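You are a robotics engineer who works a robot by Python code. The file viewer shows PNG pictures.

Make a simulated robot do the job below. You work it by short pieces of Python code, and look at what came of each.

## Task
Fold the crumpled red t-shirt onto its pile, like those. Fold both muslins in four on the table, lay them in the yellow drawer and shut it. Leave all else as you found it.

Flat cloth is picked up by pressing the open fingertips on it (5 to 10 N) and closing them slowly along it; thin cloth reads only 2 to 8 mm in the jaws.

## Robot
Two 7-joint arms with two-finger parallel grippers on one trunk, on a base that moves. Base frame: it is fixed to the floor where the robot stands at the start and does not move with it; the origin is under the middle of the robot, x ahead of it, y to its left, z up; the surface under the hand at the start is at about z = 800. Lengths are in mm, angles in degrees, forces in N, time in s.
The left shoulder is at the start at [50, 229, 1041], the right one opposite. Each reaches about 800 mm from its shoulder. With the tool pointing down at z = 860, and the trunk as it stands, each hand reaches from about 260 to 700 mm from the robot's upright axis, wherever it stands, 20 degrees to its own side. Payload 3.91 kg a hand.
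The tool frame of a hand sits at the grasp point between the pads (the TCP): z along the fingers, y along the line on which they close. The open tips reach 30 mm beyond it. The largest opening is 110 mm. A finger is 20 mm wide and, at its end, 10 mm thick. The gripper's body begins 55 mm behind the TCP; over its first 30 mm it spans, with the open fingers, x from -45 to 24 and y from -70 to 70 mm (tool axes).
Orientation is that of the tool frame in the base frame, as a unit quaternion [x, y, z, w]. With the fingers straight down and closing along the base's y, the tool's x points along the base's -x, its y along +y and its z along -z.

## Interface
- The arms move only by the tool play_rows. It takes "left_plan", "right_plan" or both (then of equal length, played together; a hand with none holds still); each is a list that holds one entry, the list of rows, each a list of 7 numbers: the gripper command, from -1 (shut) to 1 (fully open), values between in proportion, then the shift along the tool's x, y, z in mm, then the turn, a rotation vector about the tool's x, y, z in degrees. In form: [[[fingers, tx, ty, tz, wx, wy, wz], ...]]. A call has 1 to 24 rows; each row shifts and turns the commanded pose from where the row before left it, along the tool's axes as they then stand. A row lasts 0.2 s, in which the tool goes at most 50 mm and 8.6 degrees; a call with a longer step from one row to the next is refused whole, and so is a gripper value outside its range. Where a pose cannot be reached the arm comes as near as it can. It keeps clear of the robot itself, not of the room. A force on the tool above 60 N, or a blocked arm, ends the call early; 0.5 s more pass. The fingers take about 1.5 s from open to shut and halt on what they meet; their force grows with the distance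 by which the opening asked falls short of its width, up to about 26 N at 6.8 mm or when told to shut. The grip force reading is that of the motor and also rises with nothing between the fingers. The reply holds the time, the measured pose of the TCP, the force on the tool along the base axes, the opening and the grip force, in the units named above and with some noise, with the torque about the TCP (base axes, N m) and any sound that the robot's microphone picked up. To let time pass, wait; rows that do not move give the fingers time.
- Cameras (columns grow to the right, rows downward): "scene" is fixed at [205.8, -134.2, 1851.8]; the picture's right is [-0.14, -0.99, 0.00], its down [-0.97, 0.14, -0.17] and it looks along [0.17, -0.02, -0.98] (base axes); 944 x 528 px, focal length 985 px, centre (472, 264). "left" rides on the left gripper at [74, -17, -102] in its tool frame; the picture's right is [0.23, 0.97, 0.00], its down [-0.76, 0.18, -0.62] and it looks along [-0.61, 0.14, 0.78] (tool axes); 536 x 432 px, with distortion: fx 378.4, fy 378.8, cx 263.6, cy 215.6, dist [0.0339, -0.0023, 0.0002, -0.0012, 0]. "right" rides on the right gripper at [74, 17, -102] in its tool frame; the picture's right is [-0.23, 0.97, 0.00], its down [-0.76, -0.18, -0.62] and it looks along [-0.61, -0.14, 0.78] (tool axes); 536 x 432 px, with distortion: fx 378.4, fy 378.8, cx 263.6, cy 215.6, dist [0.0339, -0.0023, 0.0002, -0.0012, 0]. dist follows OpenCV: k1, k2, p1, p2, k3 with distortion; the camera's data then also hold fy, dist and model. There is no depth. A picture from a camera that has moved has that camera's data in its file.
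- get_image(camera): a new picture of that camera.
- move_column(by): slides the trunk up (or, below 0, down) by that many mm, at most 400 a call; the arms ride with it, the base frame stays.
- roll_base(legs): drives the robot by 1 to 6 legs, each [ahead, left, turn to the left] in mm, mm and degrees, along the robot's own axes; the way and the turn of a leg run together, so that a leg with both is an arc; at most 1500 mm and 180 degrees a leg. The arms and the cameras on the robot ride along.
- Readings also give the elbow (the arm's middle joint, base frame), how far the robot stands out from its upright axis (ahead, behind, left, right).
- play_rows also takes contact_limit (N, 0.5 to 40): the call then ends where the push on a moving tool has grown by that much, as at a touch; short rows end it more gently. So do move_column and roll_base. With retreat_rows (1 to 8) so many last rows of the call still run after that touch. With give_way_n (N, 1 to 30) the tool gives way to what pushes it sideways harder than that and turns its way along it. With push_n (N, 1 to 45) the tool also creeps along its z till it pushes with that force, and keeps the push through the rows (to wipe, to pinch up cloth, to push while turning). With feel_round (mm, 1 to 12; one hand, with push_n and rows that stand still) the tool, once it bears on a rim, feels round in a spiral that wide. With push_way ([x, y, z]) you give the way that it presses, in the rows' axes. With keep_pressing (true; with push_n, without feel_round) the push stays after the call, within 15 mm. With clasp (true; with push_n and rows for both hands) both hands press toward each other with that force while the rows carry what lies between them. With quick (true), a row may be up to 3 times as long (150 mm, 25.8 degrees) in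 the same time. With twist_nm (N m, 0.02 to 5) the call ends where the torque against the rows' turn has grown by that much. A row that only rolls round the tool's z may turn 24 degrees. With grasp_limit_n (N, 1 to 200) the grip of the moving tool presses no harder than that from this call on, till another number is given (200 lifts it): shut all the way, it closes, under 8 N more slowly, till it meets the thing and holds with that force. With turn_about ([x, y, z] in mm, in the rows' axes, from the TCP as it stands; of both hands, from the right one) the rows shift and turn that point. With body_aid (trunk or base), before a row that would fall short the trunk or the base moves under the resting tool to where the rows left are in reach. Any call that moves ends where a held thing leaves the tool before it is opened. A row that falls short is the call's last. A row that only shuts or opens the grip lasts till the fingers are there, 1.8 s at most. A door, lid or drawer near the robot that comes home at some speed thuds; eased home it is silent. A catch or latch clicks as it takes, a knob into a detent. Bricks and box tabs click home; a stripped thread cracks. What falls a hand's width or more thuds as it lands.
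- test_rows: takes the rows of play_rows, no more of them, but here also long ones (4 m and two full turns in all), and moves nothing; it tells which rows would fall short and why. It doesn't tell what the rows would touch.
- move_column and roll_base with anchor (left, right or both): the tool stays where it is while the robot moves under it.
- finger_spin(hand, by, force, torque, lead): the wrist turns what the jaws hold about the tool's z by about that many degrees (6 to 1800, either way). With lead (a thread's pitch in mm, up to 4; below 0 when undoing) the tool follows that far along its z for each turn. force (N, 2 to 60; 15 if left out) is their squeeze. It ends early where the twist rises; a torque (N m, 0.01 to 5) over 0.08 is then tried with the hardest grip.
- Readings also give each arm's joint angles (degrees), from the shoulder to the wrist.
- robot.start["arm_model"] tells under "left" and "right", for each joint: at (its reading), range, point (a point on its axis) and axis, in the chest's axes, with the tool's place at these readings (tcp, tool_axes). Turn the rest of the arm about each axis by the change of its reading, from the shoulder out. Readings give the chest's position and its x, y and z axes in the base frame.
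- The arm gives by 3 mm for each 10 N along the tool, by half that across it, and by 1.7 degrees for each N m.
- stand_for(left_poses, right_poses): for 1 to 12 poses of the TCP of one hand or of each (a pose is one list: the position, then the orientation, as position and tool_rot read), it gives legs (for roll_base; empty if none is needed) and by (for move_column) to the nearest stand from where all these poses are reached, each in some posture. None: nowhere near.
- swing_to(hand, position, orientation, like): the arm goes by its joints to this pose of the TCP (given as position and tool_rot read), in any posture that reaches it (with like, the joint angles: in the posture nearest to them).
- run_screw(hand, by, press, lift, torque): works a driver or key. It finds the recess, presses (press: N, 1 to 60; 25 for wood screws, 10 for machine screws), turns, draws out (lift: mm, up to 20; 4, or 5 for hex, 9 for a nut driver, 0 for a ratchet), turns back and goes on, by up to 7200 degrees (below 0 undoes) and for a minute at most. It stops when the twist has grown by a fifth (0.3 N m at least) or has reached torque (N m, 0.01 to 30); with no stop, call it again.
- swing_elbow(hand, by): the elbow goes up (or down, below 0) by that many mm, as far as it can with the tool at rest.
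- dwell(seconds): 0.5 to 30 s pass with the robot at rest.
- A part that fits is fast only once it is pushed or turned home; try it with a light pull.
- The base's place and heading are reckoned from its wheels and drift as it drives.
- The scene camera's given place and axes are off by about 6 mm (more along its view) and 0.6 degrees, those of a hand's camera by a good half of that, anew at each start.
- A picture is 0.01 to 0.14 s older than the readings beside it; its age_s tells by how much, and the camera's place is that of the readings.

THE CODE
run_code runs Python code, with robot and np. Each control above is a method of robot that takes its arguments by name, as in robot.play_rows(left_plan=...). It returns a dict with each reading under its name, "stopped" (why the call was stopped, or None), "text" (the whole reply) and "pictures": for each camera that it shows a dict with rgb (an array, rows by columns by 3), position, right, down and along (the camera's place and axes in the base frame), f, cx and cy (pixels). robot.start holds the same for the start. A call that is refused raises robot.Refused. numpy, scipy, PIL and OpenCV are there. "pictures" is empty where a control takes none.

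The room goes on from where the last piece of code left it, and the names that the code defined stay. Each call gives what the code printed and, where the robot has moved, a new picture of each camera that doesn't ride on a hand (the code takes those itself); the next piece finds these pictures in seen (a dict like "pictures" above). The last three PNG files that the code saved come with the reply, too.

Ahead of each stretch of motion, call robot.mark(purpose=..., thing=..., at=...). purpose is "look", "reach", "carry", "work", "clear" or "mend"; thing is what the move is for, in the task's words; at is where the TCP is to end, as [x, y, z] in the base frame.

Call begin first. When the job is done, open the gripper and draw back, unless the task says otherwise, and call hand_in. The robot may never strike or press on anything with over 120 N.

Request:
begin()

```text
The code runs in /workdir/runs/start0.
t: 0.0
left_position: [475.7, -9.2, 949.1]
left_tool_rot: [0.003, 1.0, 0.001, -0.001]
left_wrist_force: [0.0, 0.0, 0.0]
left_moment: [0.0, 0.0, 0.0]
left_width: 110.0
left_finger_force: 0.1
left_joint angles: [100.5, 9.8, -86.6, 78.5, 99.2, -97.2, 69.2]
left_elbow: [353.0, 262.0, 1099.0]
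right_position: [313.1, -355.8, 946.5]
right_tool_rot: [0.003, 1.0, 0.001, 0.003]
right_wrist_force: [0.0, 0.0, 0.0]
right_moment: [0.0, 0.0, 0.0]
right_width: 110.0
right_finger_force: 0.1
right_joint angles: [4.8, 108.1, 6.4, 127.5, 111.0, -87.4, 37.6]
right_elbow: [61.9, -523.0, 1141.2]
trunk travel left (down, up): [-261.0, 242.0]
robot x, y, heading: [-0.1, 1.0, 0.1]
stands out: [520.0, 300.0, 320.0, 600.0]
chest position: [0.1, -0.0, 1041.1]
chest axes: [[1.0, 0.0, 0.0], [0.0, 1.0, 0.0], [0.0, 0.0, 1.0]]
at 0 s; pictures: scene
```

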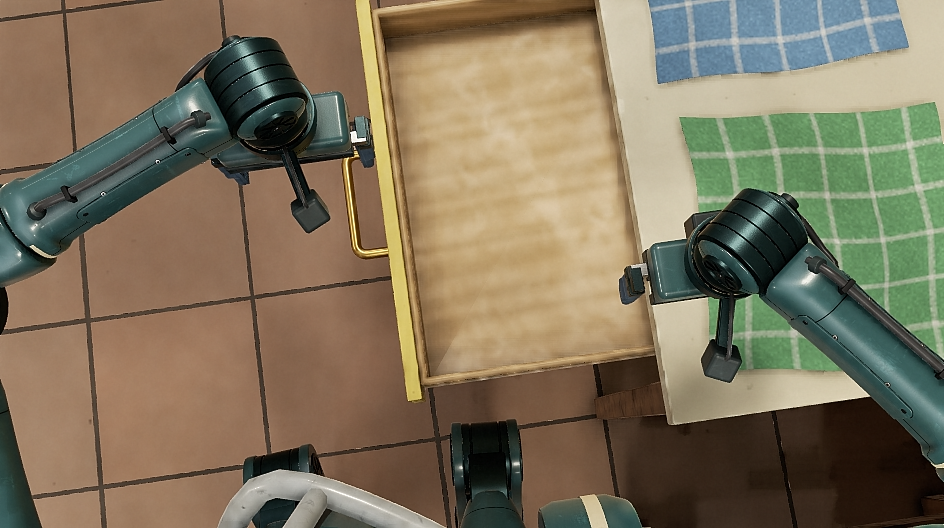

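```python
from PIL import Image
import json
print({k:v for k,v in robot.start.items() if k not in ('pictures','text')})
for c in ['scene','left','right']:
    r=robot.get_image(camera=c)
    p=r['pictures'][c]
    print(c,{k:v for k,v in p.items() if k!='rgb'})
    Image.fromarray(p['rgb']).save(f'{c}0.png')
print(r['text'])
print([m for m in dir(robot) if not m.startswith('_')])
```

```text
{'stopped': None, 't': 0.0, 'left_position': [475.7, -9.2, 949.1], 'left_tool_rot': [0.003, 1.0, 0.001, -0.001], 'left_wrist_force': [0.0, 0.0, 0.0], 'left_moment': [0.0, 0.0, 0.0], 'left_width': 110.0, 'left_finger_force': 0.1, 'left_joint angles': [100.5, 9.8, -86.6, 78.5, 99.2, -97.2, 69.2], 'left_elbow': [353.0, 262.0, 1099.0], 'right_position': [313.1, -355.8, 946.5], 'right_tool_rot': [0.003, 1.0, 0.001, 0.003], 'right_wrist_force': [0.0, 0.0, 0.0], 'right_moment': [0.0, 0.0, 0.0], 'right_width': 110.0, 'right_finger_force': 0.1, 'right_joint angles': [4.8, 108.1, 6.4, 127.5, 111.0, -87.4, 37.6], 'right_elbow': [61.9, -523.0, 1141.2], 'trunk travel left (down, up)': [-261.0, 242.0], 'robot x, y, heading': [-0.1, 1.0, 0.1], 'stands out': [520.0, 300.0, 320.0, 600.0], 'chest position': [0.1, -0.0, 1041.1], 'chest axes': [[1.0, 0.0, 0.0], [0.0, 1.0, 0.0], [0.0, 0.0, 1.0]], 'arm_model': {'left': {'at': [100.49, 9.83, -86.55, 78.48, 99.23, -97.22, 69.21], 'range': [[-66.0, 170.0], [-23.0, 147.0], [-147.0, 147.0], [2.0, 144.0], [-164.0, 164.0], [-115.0, 115.0], [-172.0, 172.0]], 'point': [[50.0, 164.6, 0.0], [50.0, 229.0, 0.0], [140.1, 244.9, 16.7], [353.5, 262.2, 57.4], [405.1, 180.3, 72.5], [475.9, -9.4, 97.8], [475.8, -9.3, 42.8]], 'axis': [[0.0, -1.0, 0.0], [-0.1821, 0.0, 0.9833], [-0.9689, -0.1707, -0.1794], [0.1919, -0.0593, -0.9796], [-0.3469, 0.9297, -0.1242], [-0.937, -0.3494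, 0.0013], [0.0018, -0.001, 1.0]], 'slides': [False, False, False, False, False, False, False], 'tcp': [475.6, -9.2, -92.2], 'tool_axes': [[-1.0, 0.0058, 0.0018], [0.0058, 1.0, 0.001], [-0.0018, 0.001, -1.0]]}, 'right': {'at': [4.8, 108.12, 6.37, 127.46, 110.96, -87.35, 37.64], 'range': [[-66.0, 170.0], [-23.0, 147.0], [-147.0, 147.0], [2.0, 144.0], [-164.0, 164.0], [-115.0, 115.0], [-172.0, 172.0]], 'point': [[50.0, -164.6, 0.0], [50.0, -229.0, 0.0], [47.6, -317.4, 28.8], [61.6, -522.9, 99.8], [149.4, -479.5, 103.3], [311.6, -356.0, 95.3], [312.0, -355.9, 40.3]], 'axis': [[0.0, -1.0, 0.0], [-0.9965, 0.0, -0.0837], [-0.026, -0.9504, 0.3099], [-0.1896, 0.3091, 0.9319], [0.795, 0.6054, -0.039], [0.606, -0.7955, 0.0033], [0.0077, 0.0017, -1.0]], 'slides': [False, False, False, False, False, False, False], 'tcp': [313.0, -355.7, -94.7], 'tool_axes': [[-1.0, 0.0059, -0.0077], [0.0059, 1.0, 0.0017], [0.0077, 0.0017, -1.0]]}}}
scene {'position': array([ 205.8, -134.2, 1851.8]), 'right': array([-0.1414, -0.99  ,  0.    ]), 'down': array([-0.975 ,  0.1392, -0.1734]), 'along': array([ 0.1716, -0.0245, -0.9849]), 'f': 985.3, 'cx': 472.0, 'cy': 264.0, 'age_s': 0.042}
left {'position': array([ 401.3,  -27. , 1051.3]), 'right': array([-0.2206,  0.9754,  0.0012]), 'down': array([0.7631, 0.1718, 0.623 ]), 'along': array([ 0.6074,  0.1383, -0.7822]), 'f': 378.4, 'cx': 263.6, 'cy': 215.6, 'fy': 378.8, 'dist': array([ 0.0339, -0.0023,  0.0002, -0.0012,  0.    ]), 'model': 'radial', 'age_s': 0.045}
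right {'position': array([ 238.6, -338.1, 1048.1]), 'right': array([0.2337, 0.9723, 0.0039]), 'down': array([ 0.7546, -0.1839,  0.6298]), 'along': array([ 0.6131, -0.1441, -0.7767]), 'f': 378.4, 'cx': 263.6, 'cy': 215.6, 'fy': 378.8, 'dist': array([ 0.0339, -0.0023,  0.0002, -0.0012,  0.    ]), 'model': 'radial', 'age_s': 0.024}
taken
['Refused', 'start']
at 0 s; pictures: scene0.png, left0.png, right0.png
```

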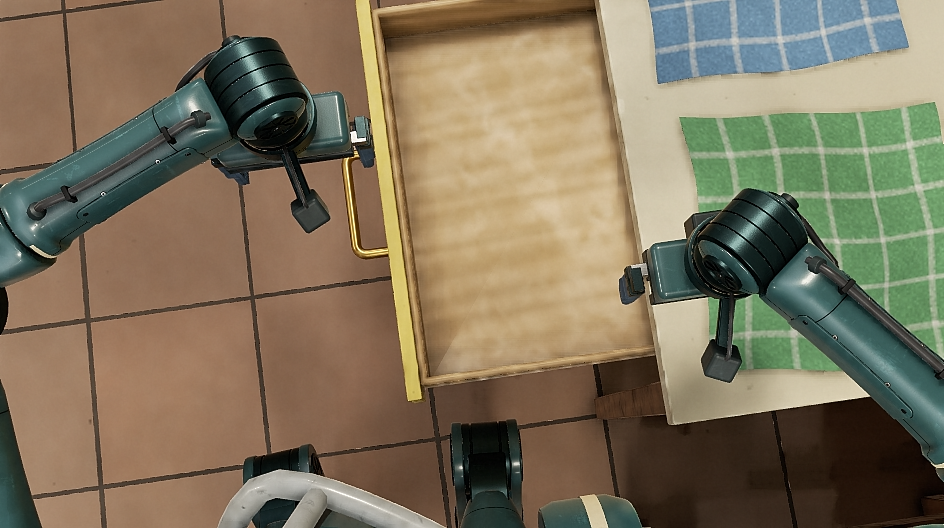

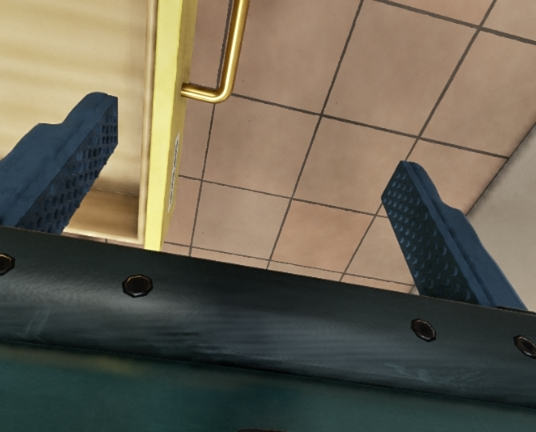

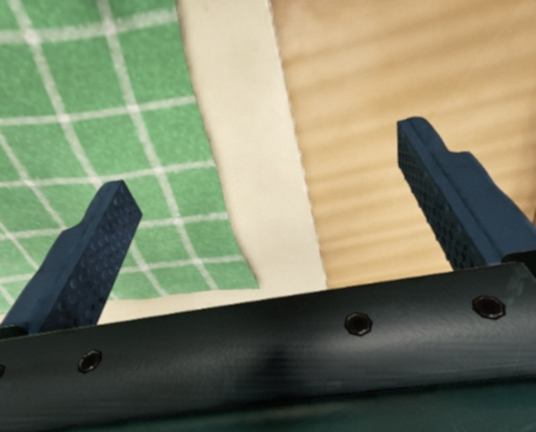

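```python
import cv2
from scipy.spatial.transform import Rotation as Rot, Slerp
np.set_printoptions(precision=1,suppress=True,linewidth=160)
RD=np.diag([-1.,1,-1])
def Rz(a): return Rot.from_euler('z',a,degrees=True).as_matrix()
def Ry(a): return Rot.from_euler('y',a,degrees=True).as_matrix()
def Rx(a): return Rot.from_euler('x',a,degrees=True).as_matrix()
def ori(yaw=0,pitch=0,roll=0):
    # pitch>0: fingertips swing forward (along the yawed +x); roll>0: tips swing to yawed +y
    return Rz(yaw)@Ry(-pitch)@Rx(roll)@RD
S={'last':robot.start,'grip':{'left':1.0,'right':1.0}}
def upd(r):
    if 'left_position' in r: S['last']=r
    return r
def pose(h):
    r=S['last']; return np.array(r[h+'_position'],float),Rot.from_quat(r[h+'_tool_rot']).as_matrix()
def ray(p,u,v):
    uv=np.array([[[u,v]]],float)
    if 'dist' in p:
        K=np.array([[p['f'],0,p['cx']],[0,p['fy'],p['cy']],[0,0,1]])
        x,y=cv2.undistortPoints(uv,K,np.array(p['dist'],float))[0,0]
    else: x,y=(u-p['cx'])/p['f'],(v-p['cy'])/p['f']
    d=np.array(p['along'])+x*np.array(p['right'])+y*np.array(p['down'])
    return np.array(p['position'],float),d/np.linalg.norm(d)
def hit(p,u,v,z=800):
    o,d=ray(p,u,v); return o+d*(z-o[2])/d[2]
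def proj(p,P):
    P=np.atleast_2d(np.array(P,float))-np.array(p['position'])
    z=P@np.array(p['along']); x=P@np.array(p['right'])/z; y=P@np.array(p['down'])/z
    if 'dist' in p:
        k1,k2,p1,p2,k3=p['dist']; r2=x*x+y*y; k=1+k1*r2+k2*r2*r2
        x,y=x*k+2*p1*x*y+p2*(r2+2*x*x), y*k+p1*(r2+2*y*y)+2*p2*x*y
        x=np.where(r2>4,1e3,x)
    u=x*p['f']+p['cx']; v=y*p.get('fy',p['f'])+p['cy']
    u=np.where(z>1,u,-1e4)
    return np.stack([u,v],-1)
def tri(obs):
    A=np.zeros((3,3));b=np.zeros(3)
    for p,u,v in obs:
        o,d=ray(p,u,v);M=np.eye(3)-np.outer(d,d);A+=M;b+=M@o
    X=np.linalg.solve(A,b)
    return X,[np.linalg.norm(np.cross(X-ray(p,u,v)[0],ray(p,u,v)[1])) for p,u,v in obs]
PICS={}
def snap(c,name=None,save=True,scale=1,flip=False):
    p=robot.get_image(camera=c)['pictures'][c]
    if name: PICS[name]=p
    if save:
        im=Image.fromarray(p['rgb'])
        if scale!=1: im=im.resize((int(im.width*scale),int(im.height*scale)),Image.LANCZOS)
        if flip: im=im.rotate(180)
        im.save(f'{name or c}.png')
    return p
def to_rows(p0,R0,poses):
    rows=[];p,R=p0,R0
    for q,Q,g in poses:
        rows.append([float(g)]+list(map(float,R.T@(q-p)))+list(map(float,Rot.from_matrix(R.T@Q).as_rotvec(degrees=True))))
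        p,R=q,Q
    return rows
def line(p0,R0,p1,R1,g0,g1=None,n=None,v=45,w=8,ease=True):
    g1=g0 if g1 is None else g1
    p0=np.array(p0,float);p1=np.array(p1,float)
    rv=Rot.from_matrix(R0.T@R1).as_rotvec()
    if n is None:
        n=max(1,int(np.ceil(max(np.linalg.norm(p1-p0)/v,np.degrees(np.linalg.norm(rv))/w))))
        if ease and n>2: n+=2
    if ease and n>4:
        wts=np.ones(n);wts[0]=wts[-1]=.4;wts[1]=wts[-2]=.8
    else: wts=np.ones(n)
    s=np.cumsum(wts)/wts.sum()
    return [(p0+(p1-p0)*t,R0@Rot.from_rotvec(rv*t).as_matrix(),g0+(g1-g0)*t) for t in s]
def brief(r):
    s=f"t={r.get('t')} stopped={r.get('stopped')}"
    for h in('left','right'):
        s+=f"\n {h}: p={r[h+'_position']} q={r[h+'_tool_rot']} F={r[h+'_wrist_force']} w={r[h+'_width']} gf={r[h+'_finger_force']} J={r[h+'_joint angles']}"
    s+=f"\n base={r['robot x, y, heading']} chest={r['chest position']}"
    print(s)
for c in ['scene','left','right']: snap(c,c+'0',save=False)
p=PICS['scene0']
for n,uv,z in [('table corner',(668,424),800),('edge',(597,0),800),('near edge',(868,397),800),('g far-left',(680,117),800),('g far-right',(935,102),800),('g near',(742,370),800),('b',(658,84),800),('b',(909,47),800),('drawer near',(415,401),770),('drawer far',(378,10),770),('handle',(355,255),720)]:
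    print(n,hit(p,*uv,z))
print('wall',hit(PICS['left0'],470,208,0),hit(PICS['left0'],535,130,0))
p0,R0=pose('left')
print(robot.test_rows(left_plan=[to_rows(p0,R0,line(p0,R0,[500,-20,1270],ori(-48,22),1))])['text'])
```

```text
table corner [ 190.4 -340.6  800. ]
edge [ 670.8 -344.2  800. ]
near edge [ 188.2 -555.2  800. ]
g far-left [ 520.8 -413.1  800. ]
g far-right [ 497.7 -697.9  800. ]
g near [ 235.1 -428.5  800. ]
b [ 562.2 -395.5  800. ]
b [ 565.3 -683.3  800. ]
drawer near [253.2 -78.3 770. ]
drawer far [708. -95. 770.]
handle [432.9 -28.6 720. ]
wall [1027.3  850.6    0. ] [723.3 874.9   0. ]
every row is in reach
at 0 s; pictures: scene
```

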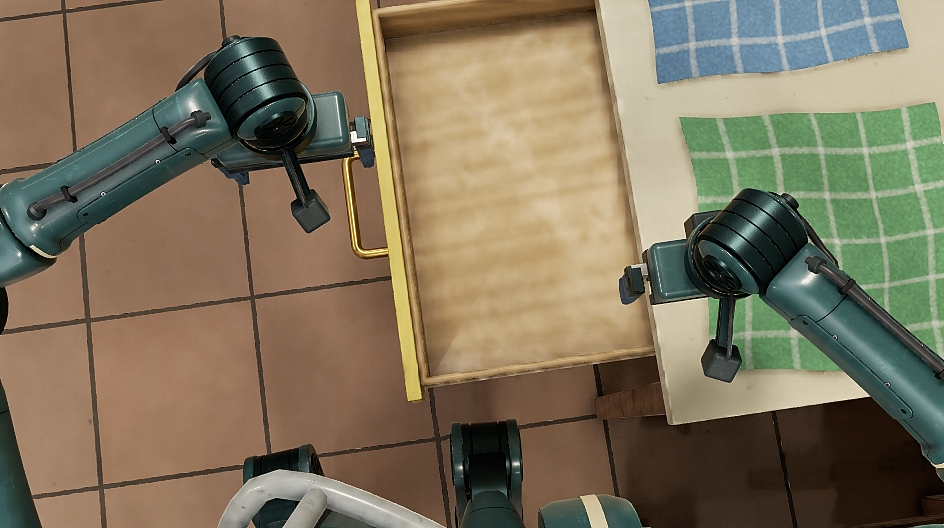

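```python
def play(L=None,R=None,**kw):
    """L,R: lists of (pos,rot,grip) absolute poses"""
    n=max(len(L or []),len(R or []))
    def pad(x): return None if x is None else list(x)+[x[-1]]*(n-len(x))
    L,R=pad(L),pad(R)
    prev={'left':pose('left'),'right':pose('right')}
    nch=int(np.ceil(n/24)); sz=int(np.ceil(n/nch))
    for i in range(0,n,sz):
        a={}
        for h,P in(('left',L),('right',R)):
            if P is not None:
                a[h+'_plan']=[to_rows(*prev[h],P[i:i+sz])]
                prev[h]=P[i:i+sz][-1][:2]; S['grip'][h]=P[i:i+sz][-1][2]
        r=upd(robot.play_rows(**a,**kw))
        if r['stopped']: break
    return r
def test(L=None,R=None):
    a={}
    n=max(len(L or []),len(R or []))
    for h,P in(('left',L),('right',R)):
        if P is not None:
            P=list(P)+[P[-1]]*(n-len(P))
            if n>24: P=[P[int(round(i))] for i in np.linspace(0,n-1,24)]
            a[h+'_plan']=[to_rows(*pose(h),P)]
    return robot.test_rows(**a)['text']
robot.mark(purpose='look',thing='red t-shirt and its pile',at=[500,-20,1270])
r=play(L=line(*pose('left'),[500,-20,1270],ori(-48,22),1))
print(r['text'])
snap('left','look1',scale=2,flip=True)
```

```text
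t: 2.5
left_position: [500.0, -19.6, 1270.1]
left_tool_rot: [0.401, 0.896, -0.079, 0.174]
left_wrist_force: [0.2, -0.3, -0.2]
left_moment: [0.0, 0.02, 0.0]
left_width: 110.0
left_finger_force: 0.0
left_joint angles: [130.0, -7.2, -67.3, 25.9, 98.0, -110.1, -3.5]
left_elbow: [278.8, 172.1, 1243.0]
right_position: [313.1, -355.8, 946.4]
right_tool_rot: [0.003, 1.0, 0.001, 0.003]
right_wrist_force: [0.1, -0.1, 0.0]
right_moment: [0.0, 0.01, 0.0]
right_width: 110.0
right_finger_force: 0.2
right_joint angles: [4.8, 108.1, 6.4, 127.5, 110.9, -87.3, 37.6]
right_elbow: [61.9, -523.0, 1141.2]
left joints allow a turn about the tool's z of: [170.0, -170.0]
trunk travel left (down, up): [-261.0, 242.0]
robot x, y, heading: [-0.1, 1.0, 0.1]
stands out: [560.0, 300.0, 300.0, 600.0]
chest position: [0.2, -0.0, 1041.2]
chest axes: [[1.0, 0.0, -0.0001], [0.0, 1.0, 0.0001], [0.0001, -0.0001, 1.0]]
at 2 s; pictures: scene, look1.png
```

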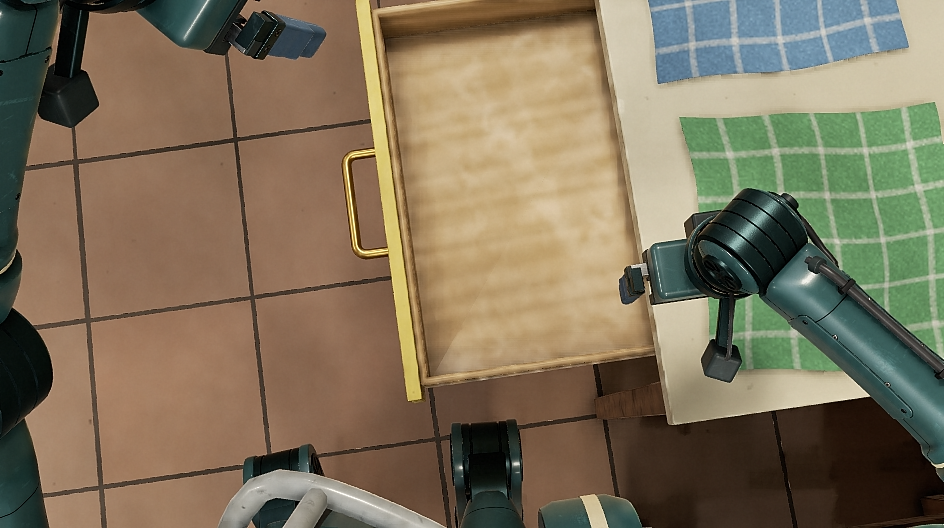

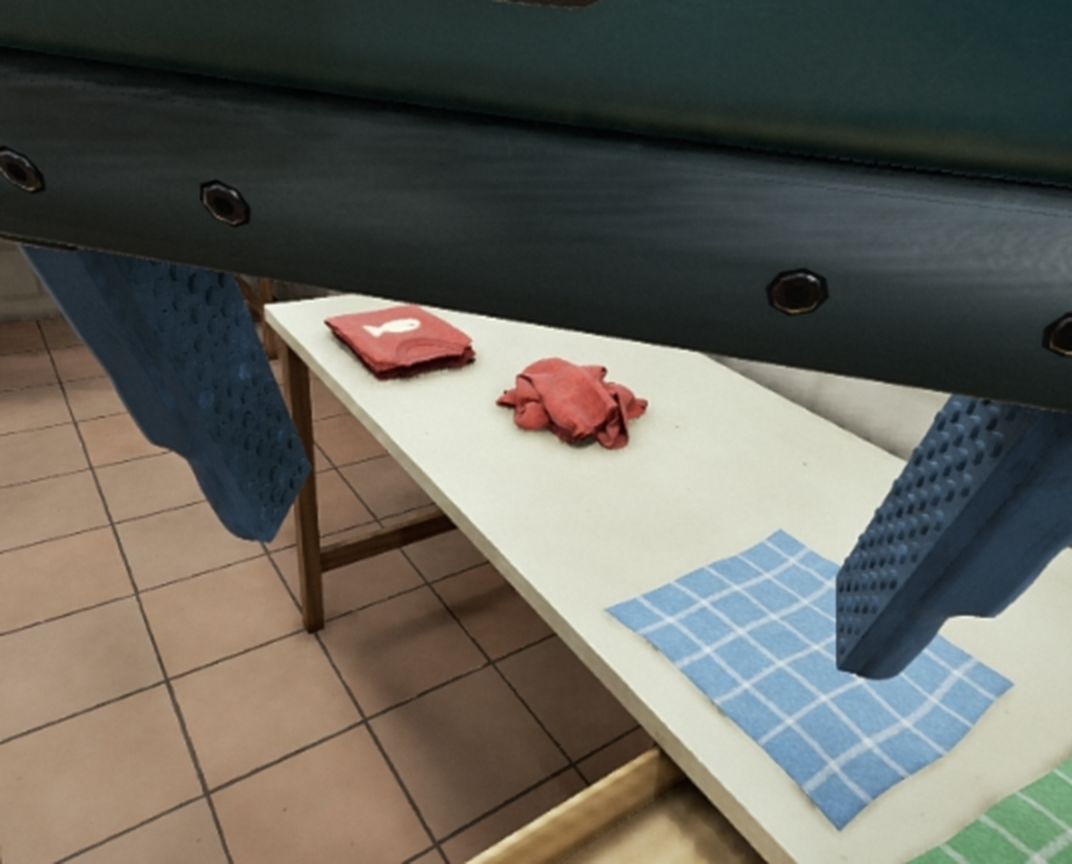

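```python
p=PICS['look1']
def f2(u,v): return (535.5-u/2,431.5-v/2)
for n,uv,z in [('table far front',(265,305),800),('edge',(440,492),800),('edge',(660,735),800),('back edge',(700,352),800),('back edge',(905,460),800),('shirt',(570,405),830),('shirt l',(497,402),805),('shirt r',(647,405),805),('shirt n',(610,448),805),('pile',(325,320),830),('pile',(378,372),830),('pile',(472,345),830),('pile',(415,305),830),('blue',(606,610),800),('blue',(780,530),800),('blue',(1013,686),800),('blue',(840,830),800),('leg foot',(313,630),0),('wall',(40,322),0),('drawer',(665,750),770)]:
    print(n,hit(p,*f2(*uv),z))
def ortho(p,x0,x1,y0,y1,z=800,s=1.0,grid=50,name='ortho.png',view='x'):
    # view 'x': picture up=+x, right=-y ; view '-y': picture up=-y, right=-x
    if view=='x':
        X,Y=np.meshgrid(np.arange(x1,x0,-1/s),np.arange(y1,y0,-1/s),indexing='ij')
        tp=lambda x,y:(int((y1-y)*s),int((x1-x)*s))
    else:
        Y,X=np.meshgrid(np.arange(y0,y1,1/s),np.arange(x1,x0,-1/s),indexing='ij')
        tp=lambda x,y:(int((x1-x)*s),int((y-y0)*s))
    uv=proj(p,np.stack([X.ravel(),Y.ravel(),np.full(X.size,z)],1)).reshape(X.shape+(2,)).astype(np.float32)
    im=cv2.remap(np.ascontiguousarray(p['rgb']),uv[...,0],uv[...,1],cv2.INTER_CUBIC)
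    raw=im.copy()
    if grid:
        for x in np.arange(np.ceil(x0/grid)*grid,x1,grid):
            for y in np.arange(np.ceil(y0/grid)*grid,y1,grid):
                cv2.circle(im,tp(x,y),1,(0,0,255),-1)
        for x in np.arange(np.ceil(x0/grid)*grid,x1,grid):
            a=tp(x,y1 if view=='x' else y0); cv2.putText(im,str(int(x)),(a[0]+2,a[1]+4) if view=='x' else (a[0]-15,a[1]+12),0,0.38,(0,0,255),1)
        for y in np.arange(np.ceil(y0/grid)*grid,y1,grid):
            a=tp(x1,y); cv2.putText(im,str(int(y)),(a[0]-15,a[1]+12) if view=='x' else (a[0]+2,a[1]+4),0,0.38,(0,0,255),1)
    if name: Image.fromarray(im).save(name)
    return raw
ortho(p,400,2300,-1300,-200,s=0.6,grid=100,view='-y')
im=Image.fromarray(p['rgb']).rotate(180).crop((150,135,340,240)).resize((1140,630),Image.BICUBIC);im.save('crop.png')
```

```text
table far front [1765.4 -354.7  800. ]
edge [1086.8 -339.2  800. ]
edge [ 681.3 -325.5  800. ]
back edge [1249.1 -969.3  800. ]
back edge [ 836.5 -961.7  800. ]
shirt [1151.1 -588.2  830. ]
shirt l [1245.6 -525.4  805. ]
shirt r [1132.3 -728.2  805. ]
shirt n [1060.7 -591.9  805. ]
pile [1587.2 -398.   830. ]
pile [1367.4 -390.6  830. ]
pile [1393.8 -570.7  830. ]
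pile [1591.1 -569.7  830. ]
blue [ 821.6 -383.6  800. ]
blue [ 818.8 -658.7  800. ]
blue [ 542.1 -658.   800. ]
blue [ 544.6 -385.1  800. ]
leg foot [1735. -380.    0.]
wall [3918.5 -102.3    0. ]
drawer [ 682.4 -339.2  770. ]
at 2 s; pictures: ortho.png, crop.png
```

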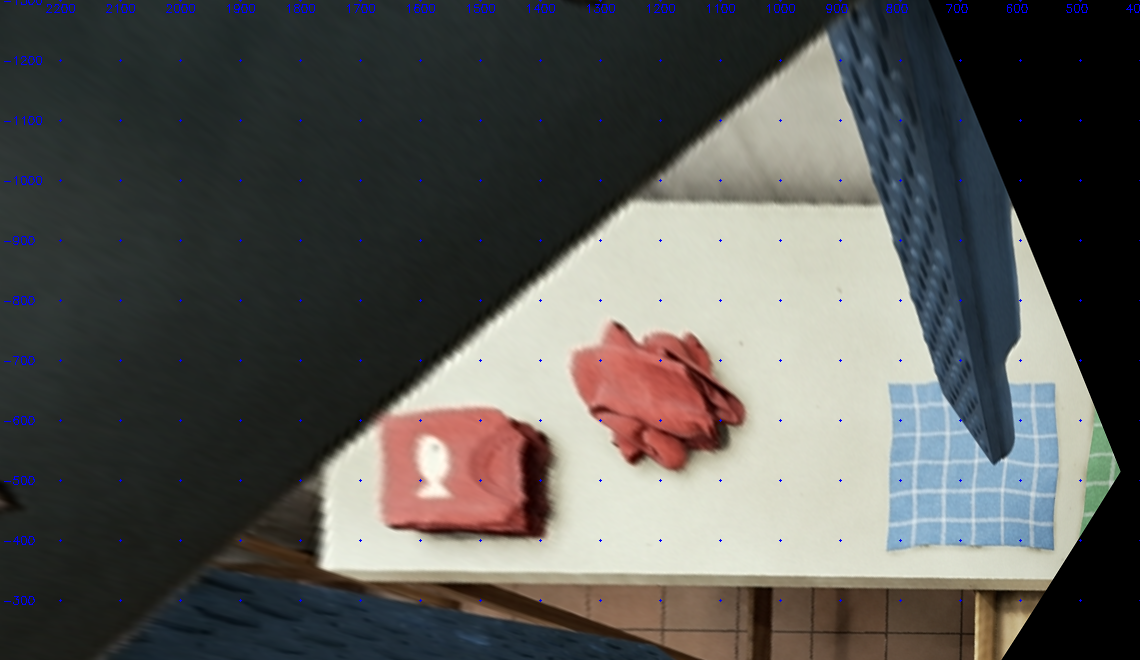

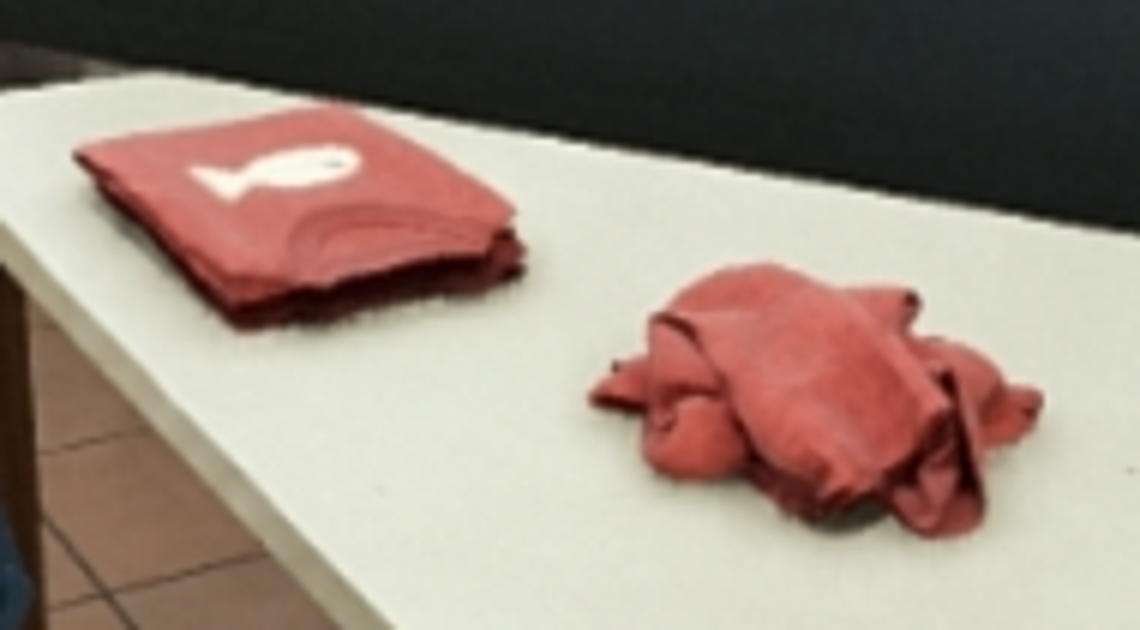

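```python
robot.mark(purpose='reach',thing='crumpled red t-shirt',at=[774,-373,946])
r=upd(robot.roll_base(legs=[[0,340,0],[730,0,0],[628,0,-90]]))
print(r['text'])
p=snap('scene','s1',save=False);print({k:v for k,v in p.items() if k!='rgb'})
snap('left','l1',scale=2,flip=True)
```

```text
t: 13.4
left_position: [1116.0, -550.3, 1270.3]
left_tool_rot: [0.905, 0.38, -0.177, 0.074]
left_wrist_force: [0.5, 0.1, 0.0]
left_moment: [-0.02, 0.07, -0.02]
left_width: 110.0
left_finger_force: 0.0
left_joint angles: [130.0, -7.1, -67.3, 26.1, 98.0, -110.1, -3.4]
left_elbow: [1293.2, -318.1, 1243.0]
right_position: [768.8, -384.8, 947.1]
right_tool_rot: [0.687, 0.727, -0.002, 0.004]
right_wrist_force: [-0.1, -0.1, -0.1]
right_moment: [0.01, -0.01, -0.01]
right_width: 110.0
right_finger_force: 0.1
right_joint angles: [4.8, 108.1, 6.4, 127.5, 110.9, -87.3, 37.6]
right_elbow: [585.9, -144.1, 1140.8]
trunk travel left (down, up): [-261.0, 242.0]
robot x, y, heading: [1102.6, -51.1, -86.5]
stands out: [560.0, 300.0, 300.0, 600.0]
chest position: [1104.0, -50.0, 1041.3]
chest axes: [[0.0622, -0.9981, 0.0002], [0.9981, 0.0622, -0.0002], [0.0001, 0.0002, 1.0]]
cut short: leg 3
{'position': array([ 205.8, -134.2, 1851.8]), 'right': array([-0.1, -1. ,  0. ]), 'down': array([-1. ,  0.1, -0.2]), 'along': array([ 0.2, -0. , -1. ]), 'f': 985.3, 'cx': 472.0, 'cy': 264.0, 'age_s': 0.027}
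at 13 s; pictures: scene, l1.png
```

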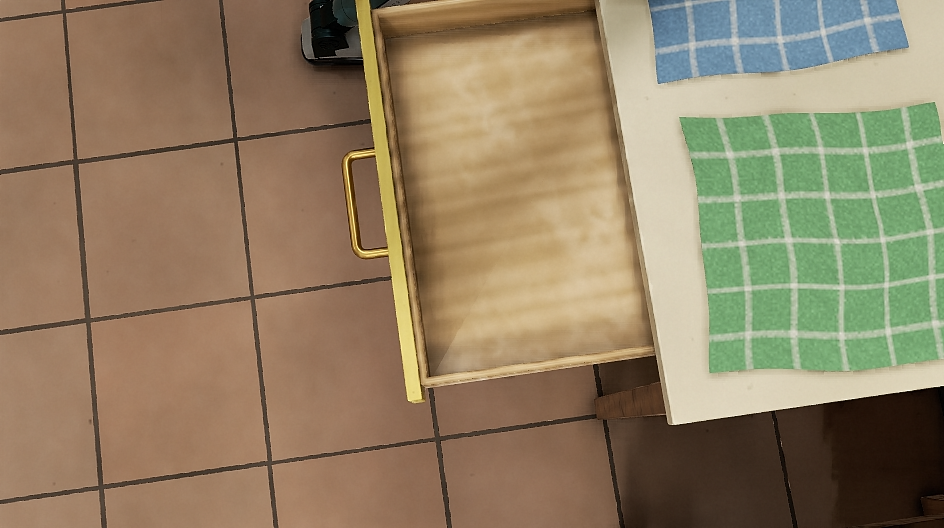

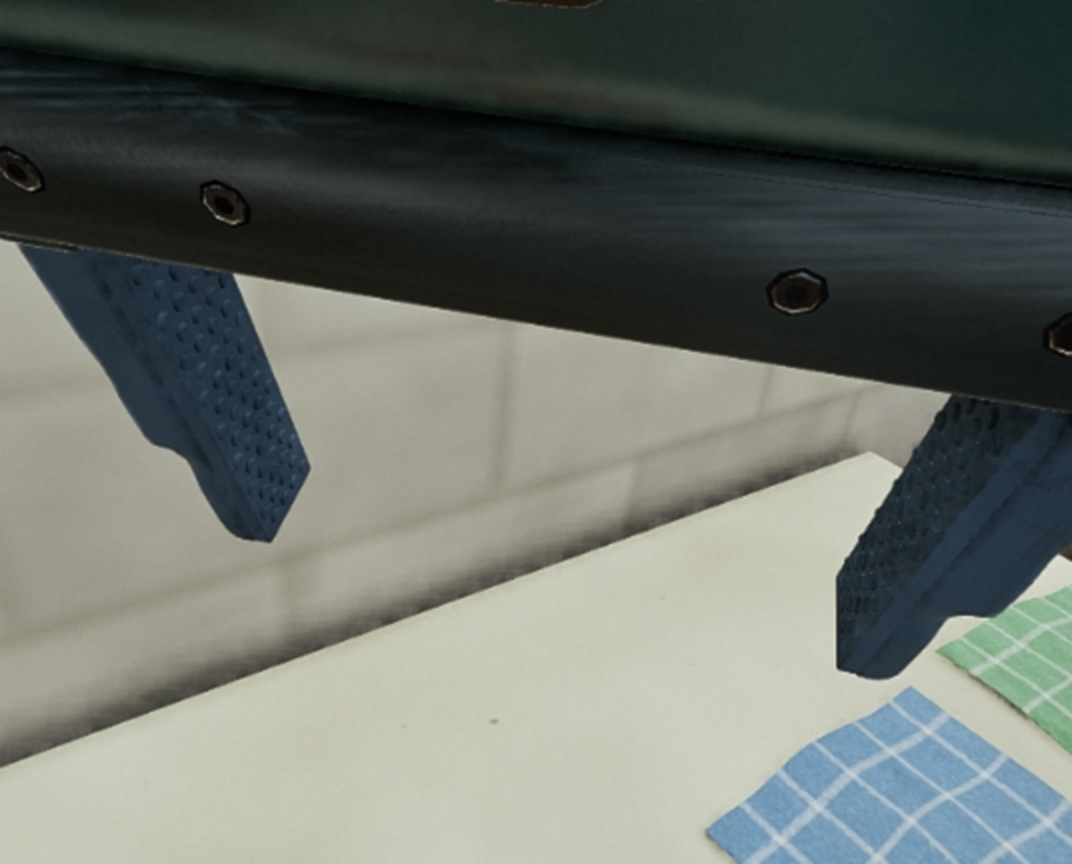

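```python
print(r['stopped'], [k for k in r.keys()])
a=PICS['scene0']['rgb'].astype(int);b=PICS['s1']['rgb'].astype(int)
d=np.abs(a-b).sum(2).clip(0,255).astype(np.uint8);Image.fromarray(d).save('d.png')
snap('right','r1',scale=2,flip=True)
ortho(PICS['l1'],100,1400,-1100,-200,s=0.8,grid=100,view='-y')
```

```text
None ['stopped', 'text', 't', 'left_position', 'left_tool_rot', 'left_wrist_force', 'left_moment', 'left_width', 'left_finger_force', 'left_joint angles', 'left_elbow', 'right_position', 'right_tool_rot', 'right_wrist_force', 'right_moment', 'right_width', 'right_finger_force', 'right_joint angles', 'right_elbow', 'trunk travel left (down, up)', 'robot x, y, heading', 'stands out', 'chest position', 'chest axes', 'cut short', 'pictures']
at 13 s; pictures: d.png, r1.png, ortho.png
```

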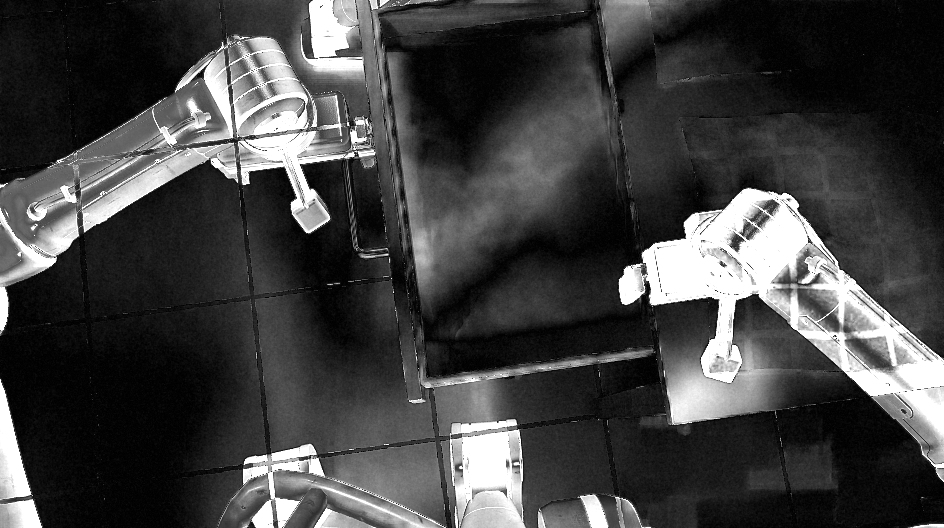

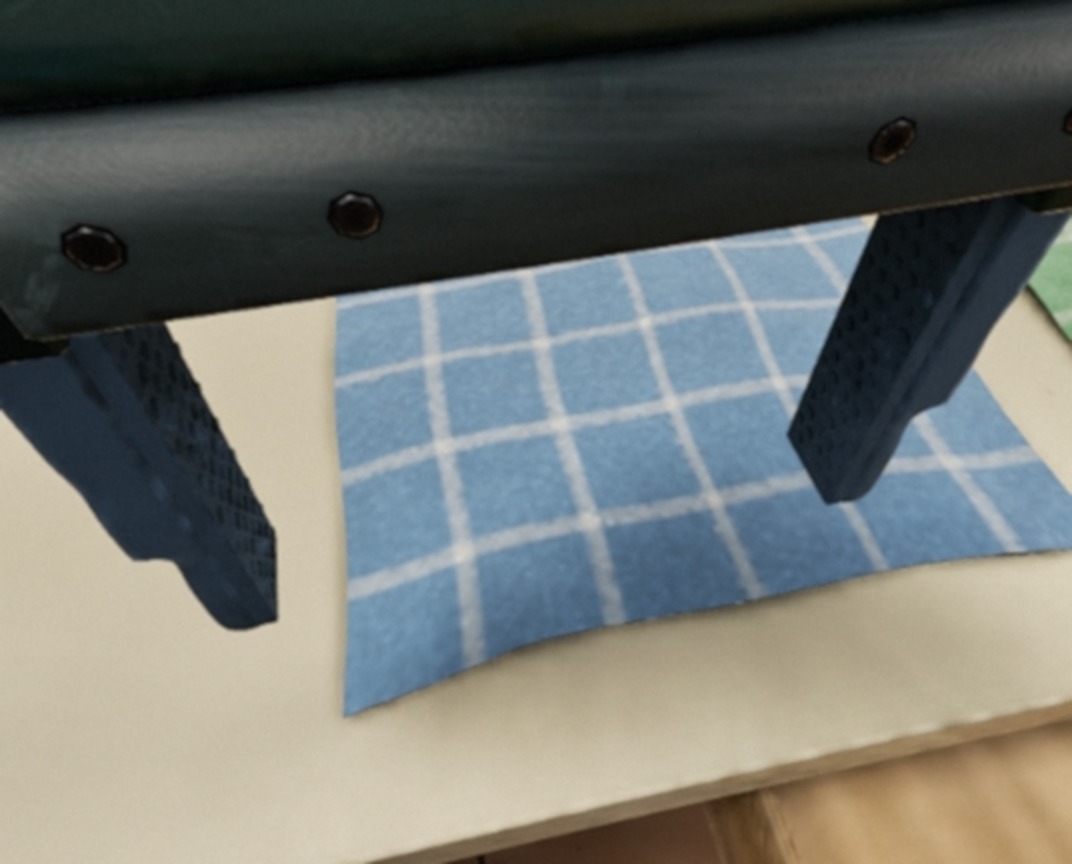

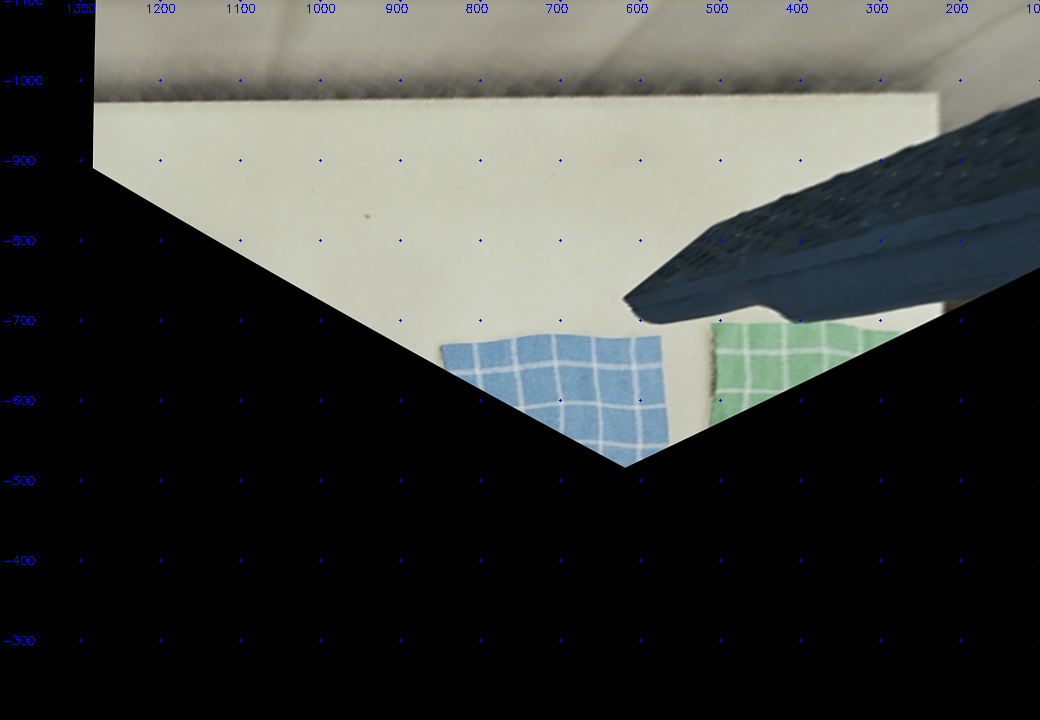

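```python
AM=robot.start['arm_model']
def fk(h,q,chest=None):
    m=AM[h];T=np.eye(4);pts=[]
    for a,q0,pt,ax in zip(q,m['at'],m['point'],m['axis']):
        ax=np.array(ax)/np.linalg.norm(ax);R=Rot.from_rotvec(ax*np.radians(a-q0)).as_matrix()
        J=np.eye(4);J[:3,:3]=R;J[:3,3]=np.array(pt)-R@np.array(pt)
        pts.append((T@np.r_[pt,1])[:3]);T=T@J
    p=(T@np.r_[m['tcp'],1])[:3];R=T[:3,:3]@np.array(m['tool_axes']).T
    c,C=chest or (np.array(S['last']['chest position']),np.array(S['last']['chest axes']).T)
    return c+C@p,C@R,[c+C@x for x in pts]
for h in('left','right'): print(fk(h,S['last'][h+'_joint angles'])[0],pose(h)[0])
L=line(*pose('left'),[1270,-490,1180],ori(-90,-18),1)
R=line(*pose('right'),[1020,-480,1080],ori(-65,-5),1)
print(test(L,R))
```

```text
[1115.5 -550.  1270.3] [1116.  -550.3 1270.3]
[ 768.6 -384.7  946.7] [ 768.8 -384.8  947.1]
left hand would fall short: row 9 (row 9: joint 5, 6 at its end (1 is at the shoulder); short by 7.0 mm and 3.0 degrees; the last pose is in reach with the trunk moved by 50.0 mm; with body_aid the robot looks for a place from which the rows are in reach)
right hand would fall short: row 8, 9 (row 8: joint 2 at its end (1 is at the shoulder); short by 14.0 mm and 1.0 degrees; the last pose is in reach with the trunk moved by -50.0 mm; with body_aid the robot looks for a place from which the rows are in reach)
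at 13 s; pictures: scene
```

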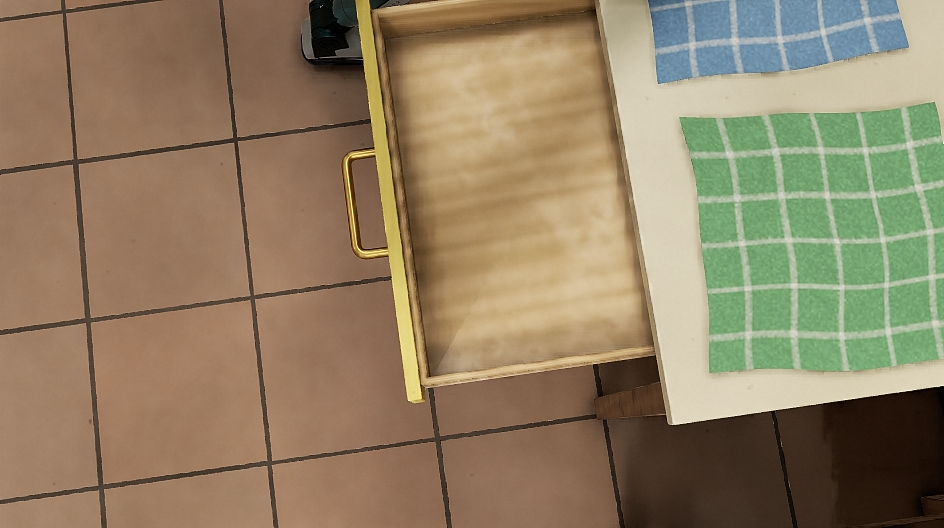

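```python
for up in (120,180):
    L=line(*pose('left'),[1270,-490,1200-up],ori(-90,-18),1)
    R=line(*pose('right'),[1020,-480,1080-up],ori(-65,-5),1)
    print(up,test(L,R))
from scipy.optimize import least_squares
def ik(h,p,R,q0=None,chest=None,w=0.02):
    m=AM[h];lo,hi=np.array(m['range']).T
    q0=np.clip(np.array(S['last'][h+'_joint angles'] if q0 is None else q0,float),lo+1,hi-1)
    def f(q):
        a,A,_=fk(h,q,chest);return np.r_[a-p,3*Rot.from_matrix(A.T@R).as_rotvec(degrees=True),w*(q-q0)]
    s=least_squares(f,q0,bounds=(lo,hi));return s.x,np.linalg.norm(s.fun[:6])
```

```text
120 right hand would fall short: row 8 (row 8: joint 1, 2 at its end (1 is at the shoulder); short by 10.0 mm and 1.0 degrees; another posture of the arm reaches the last pose; with body_aid the robot looks for a place from which the rows are in reach)
180 right hand would fall short: row 9 (row 9: joint 1, 2 at its end (1 is at the shoulder); short by 15.0 mm and 1.0 degrees; another posture of the arm reaches the last pose; with body_aid the robot looks for a place from which the rows are in reach)
at 13 s; pictures: scene
```

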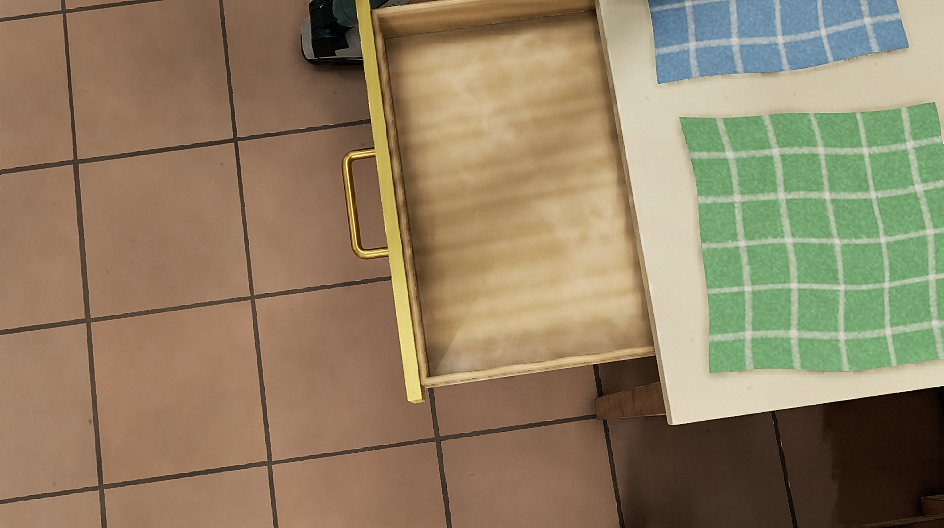

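```python
c=np.array(S['last']['chest position'])+[0,0,150];C=np.array(S['last']['chest axes']).T
for seed in ([80,35,-60,100,90,-80,0],[60,35,-40,100,70,-70,0],[100,30,-80,100,100,-90,0]):
    q,e=ik('right',np.array([1010,-470,1080.]),ori(-65,-5),seed,(c,C));print(q,e,fk('right',q,(c,C))[2][3])
q,e=ik('right',np.array([1010,-470,1080.]),ori(-65,-5),[80,35,-60,100,90,-80,0],(c,C))
q0=np.array(S['last']['right_joint angles'])
for t in np.linspace(0,1,6):
    a,A,pts=fk('right',q0+(q-q0)*t,(c,C));print(a,A[:,2].round(2),pts[3])
qR=q
```

```text
[  88.9   33.3  -74.3  104.9   97.1 -107.9   51.6] 0.009609585331589152 [ 741.6 -392.9 1191.8]
[  81.3   30.9  -64.8  104.9   92.1 -115.    52.2] 0.013548219550219311 [ 752.3 -396.  1158.2]
[101.6  34.8 -90.  104.9 104.8 -97.2  49.5] 0.008352185874641187 [ 734.9 -384.3 1244.9]
[ 768.6 -384.7 1096.7] [ 0. -0. -1.] [ 585.9 -144.  1291.1]
[ 767.6 -397.4 1071.7] [ 0.2 -0.  -1. ] [ 570.3 -146.7 1211.3]
[ 807.7 -421.3 1049.1] [ 0.3  0.1 -0.9] [ 581.2 -191.7 1146.2]
[ 875.2 -446.8 1044.2] [ 0.4  0.1 -0.9] [ 616.7 -263.9 1117.3]
[ 949.2 -462.9 1057.1] [ 0.2  0.2 -1. ] [ 672.2 -339.1 1134.1]
[1010. -470. 1080.] [-0.   0.1 -1. ] [ 741.6 -392.9 1191.8]
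at 13 s; pictures: none, as the robot has not moved
```

```python
def quat(R): return list(map(float,Rot.from_matrix(R).as_quat()))
robot.mark(purpose='reach',thing='crumpled red t-shirt',at=[1000,-470,1080])
r=upd(robot.move_column(by=150))
r=upd(robot.swing_to(hand='right',position=[990,-470,1080],orientation=quat(ori(-65,-5)),like=[95,34,-82,105,101,-102,50]))
brief(r)
robot.mark(purpose='reach',thing='crumpled red t-shirt',at=[1280,-490,1200])
r=play(L=line(*pose('left'),[1280,-490,1200],ori(-90,-18),1));brief(r)
snap('left','l2',scale=2,flip=True);snap('right','r2',scale=2,flip=True)
ortho(PICS['l2'],950,1700,-850,-330,s=1.6,view='-y')
```

```text
t=19.1 stopped=None
 left: p=[1115.7, -550.9, 1420.3] q=[0.905, 0.379, -0.177, 0.074] F=[0.0, -0.1, -0.1] w=110.0 gf=0.0 J=[129.7, -7.1, -66.3, 26.2, 96.9, -110.3, -3.2]
 right: p=[990.0, -470.2, 1080.0] q=[0.538, 0.842, 0.024, -0.038] F=[0.1, 0.0, -0.2] w=110.0 gf=0.1 J=[93.9, 37.7, -80.5, 106.4, 100.4, -103.9, 49.1]
 base=[1102.6, -51.3, -86.5] chest=[1104.3, -50.7, 1191.3]
t=21.7 stopped=None
 left: p=[1279.9, -489.6, 1200.0] q=[0.696, 0.7, 0.112, -0.112] F=[0.1, -0.1, 0.0] w=110.0 gf=0.1 J=[121.4, 27.1, -104.5, 76.8, 130.3, -109.7, 47.7]
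 right: p=[989.7, -470.0, 1079.9] q=[0.537, 0.842, 0.026, -0.037] F=[-0.1, 0.0, 0.0] w=110.0 gf=0.1 J=[93.9, 37.8, -80.4, 106.4, 100.5, -103.9, 49.0]
 base=[1102.6, -51.3, -86.5] chest=[1103.9, -50.6, 1190.7]
at 22 s; pictures: scene, l2.png, r2.png, ortho.png
```

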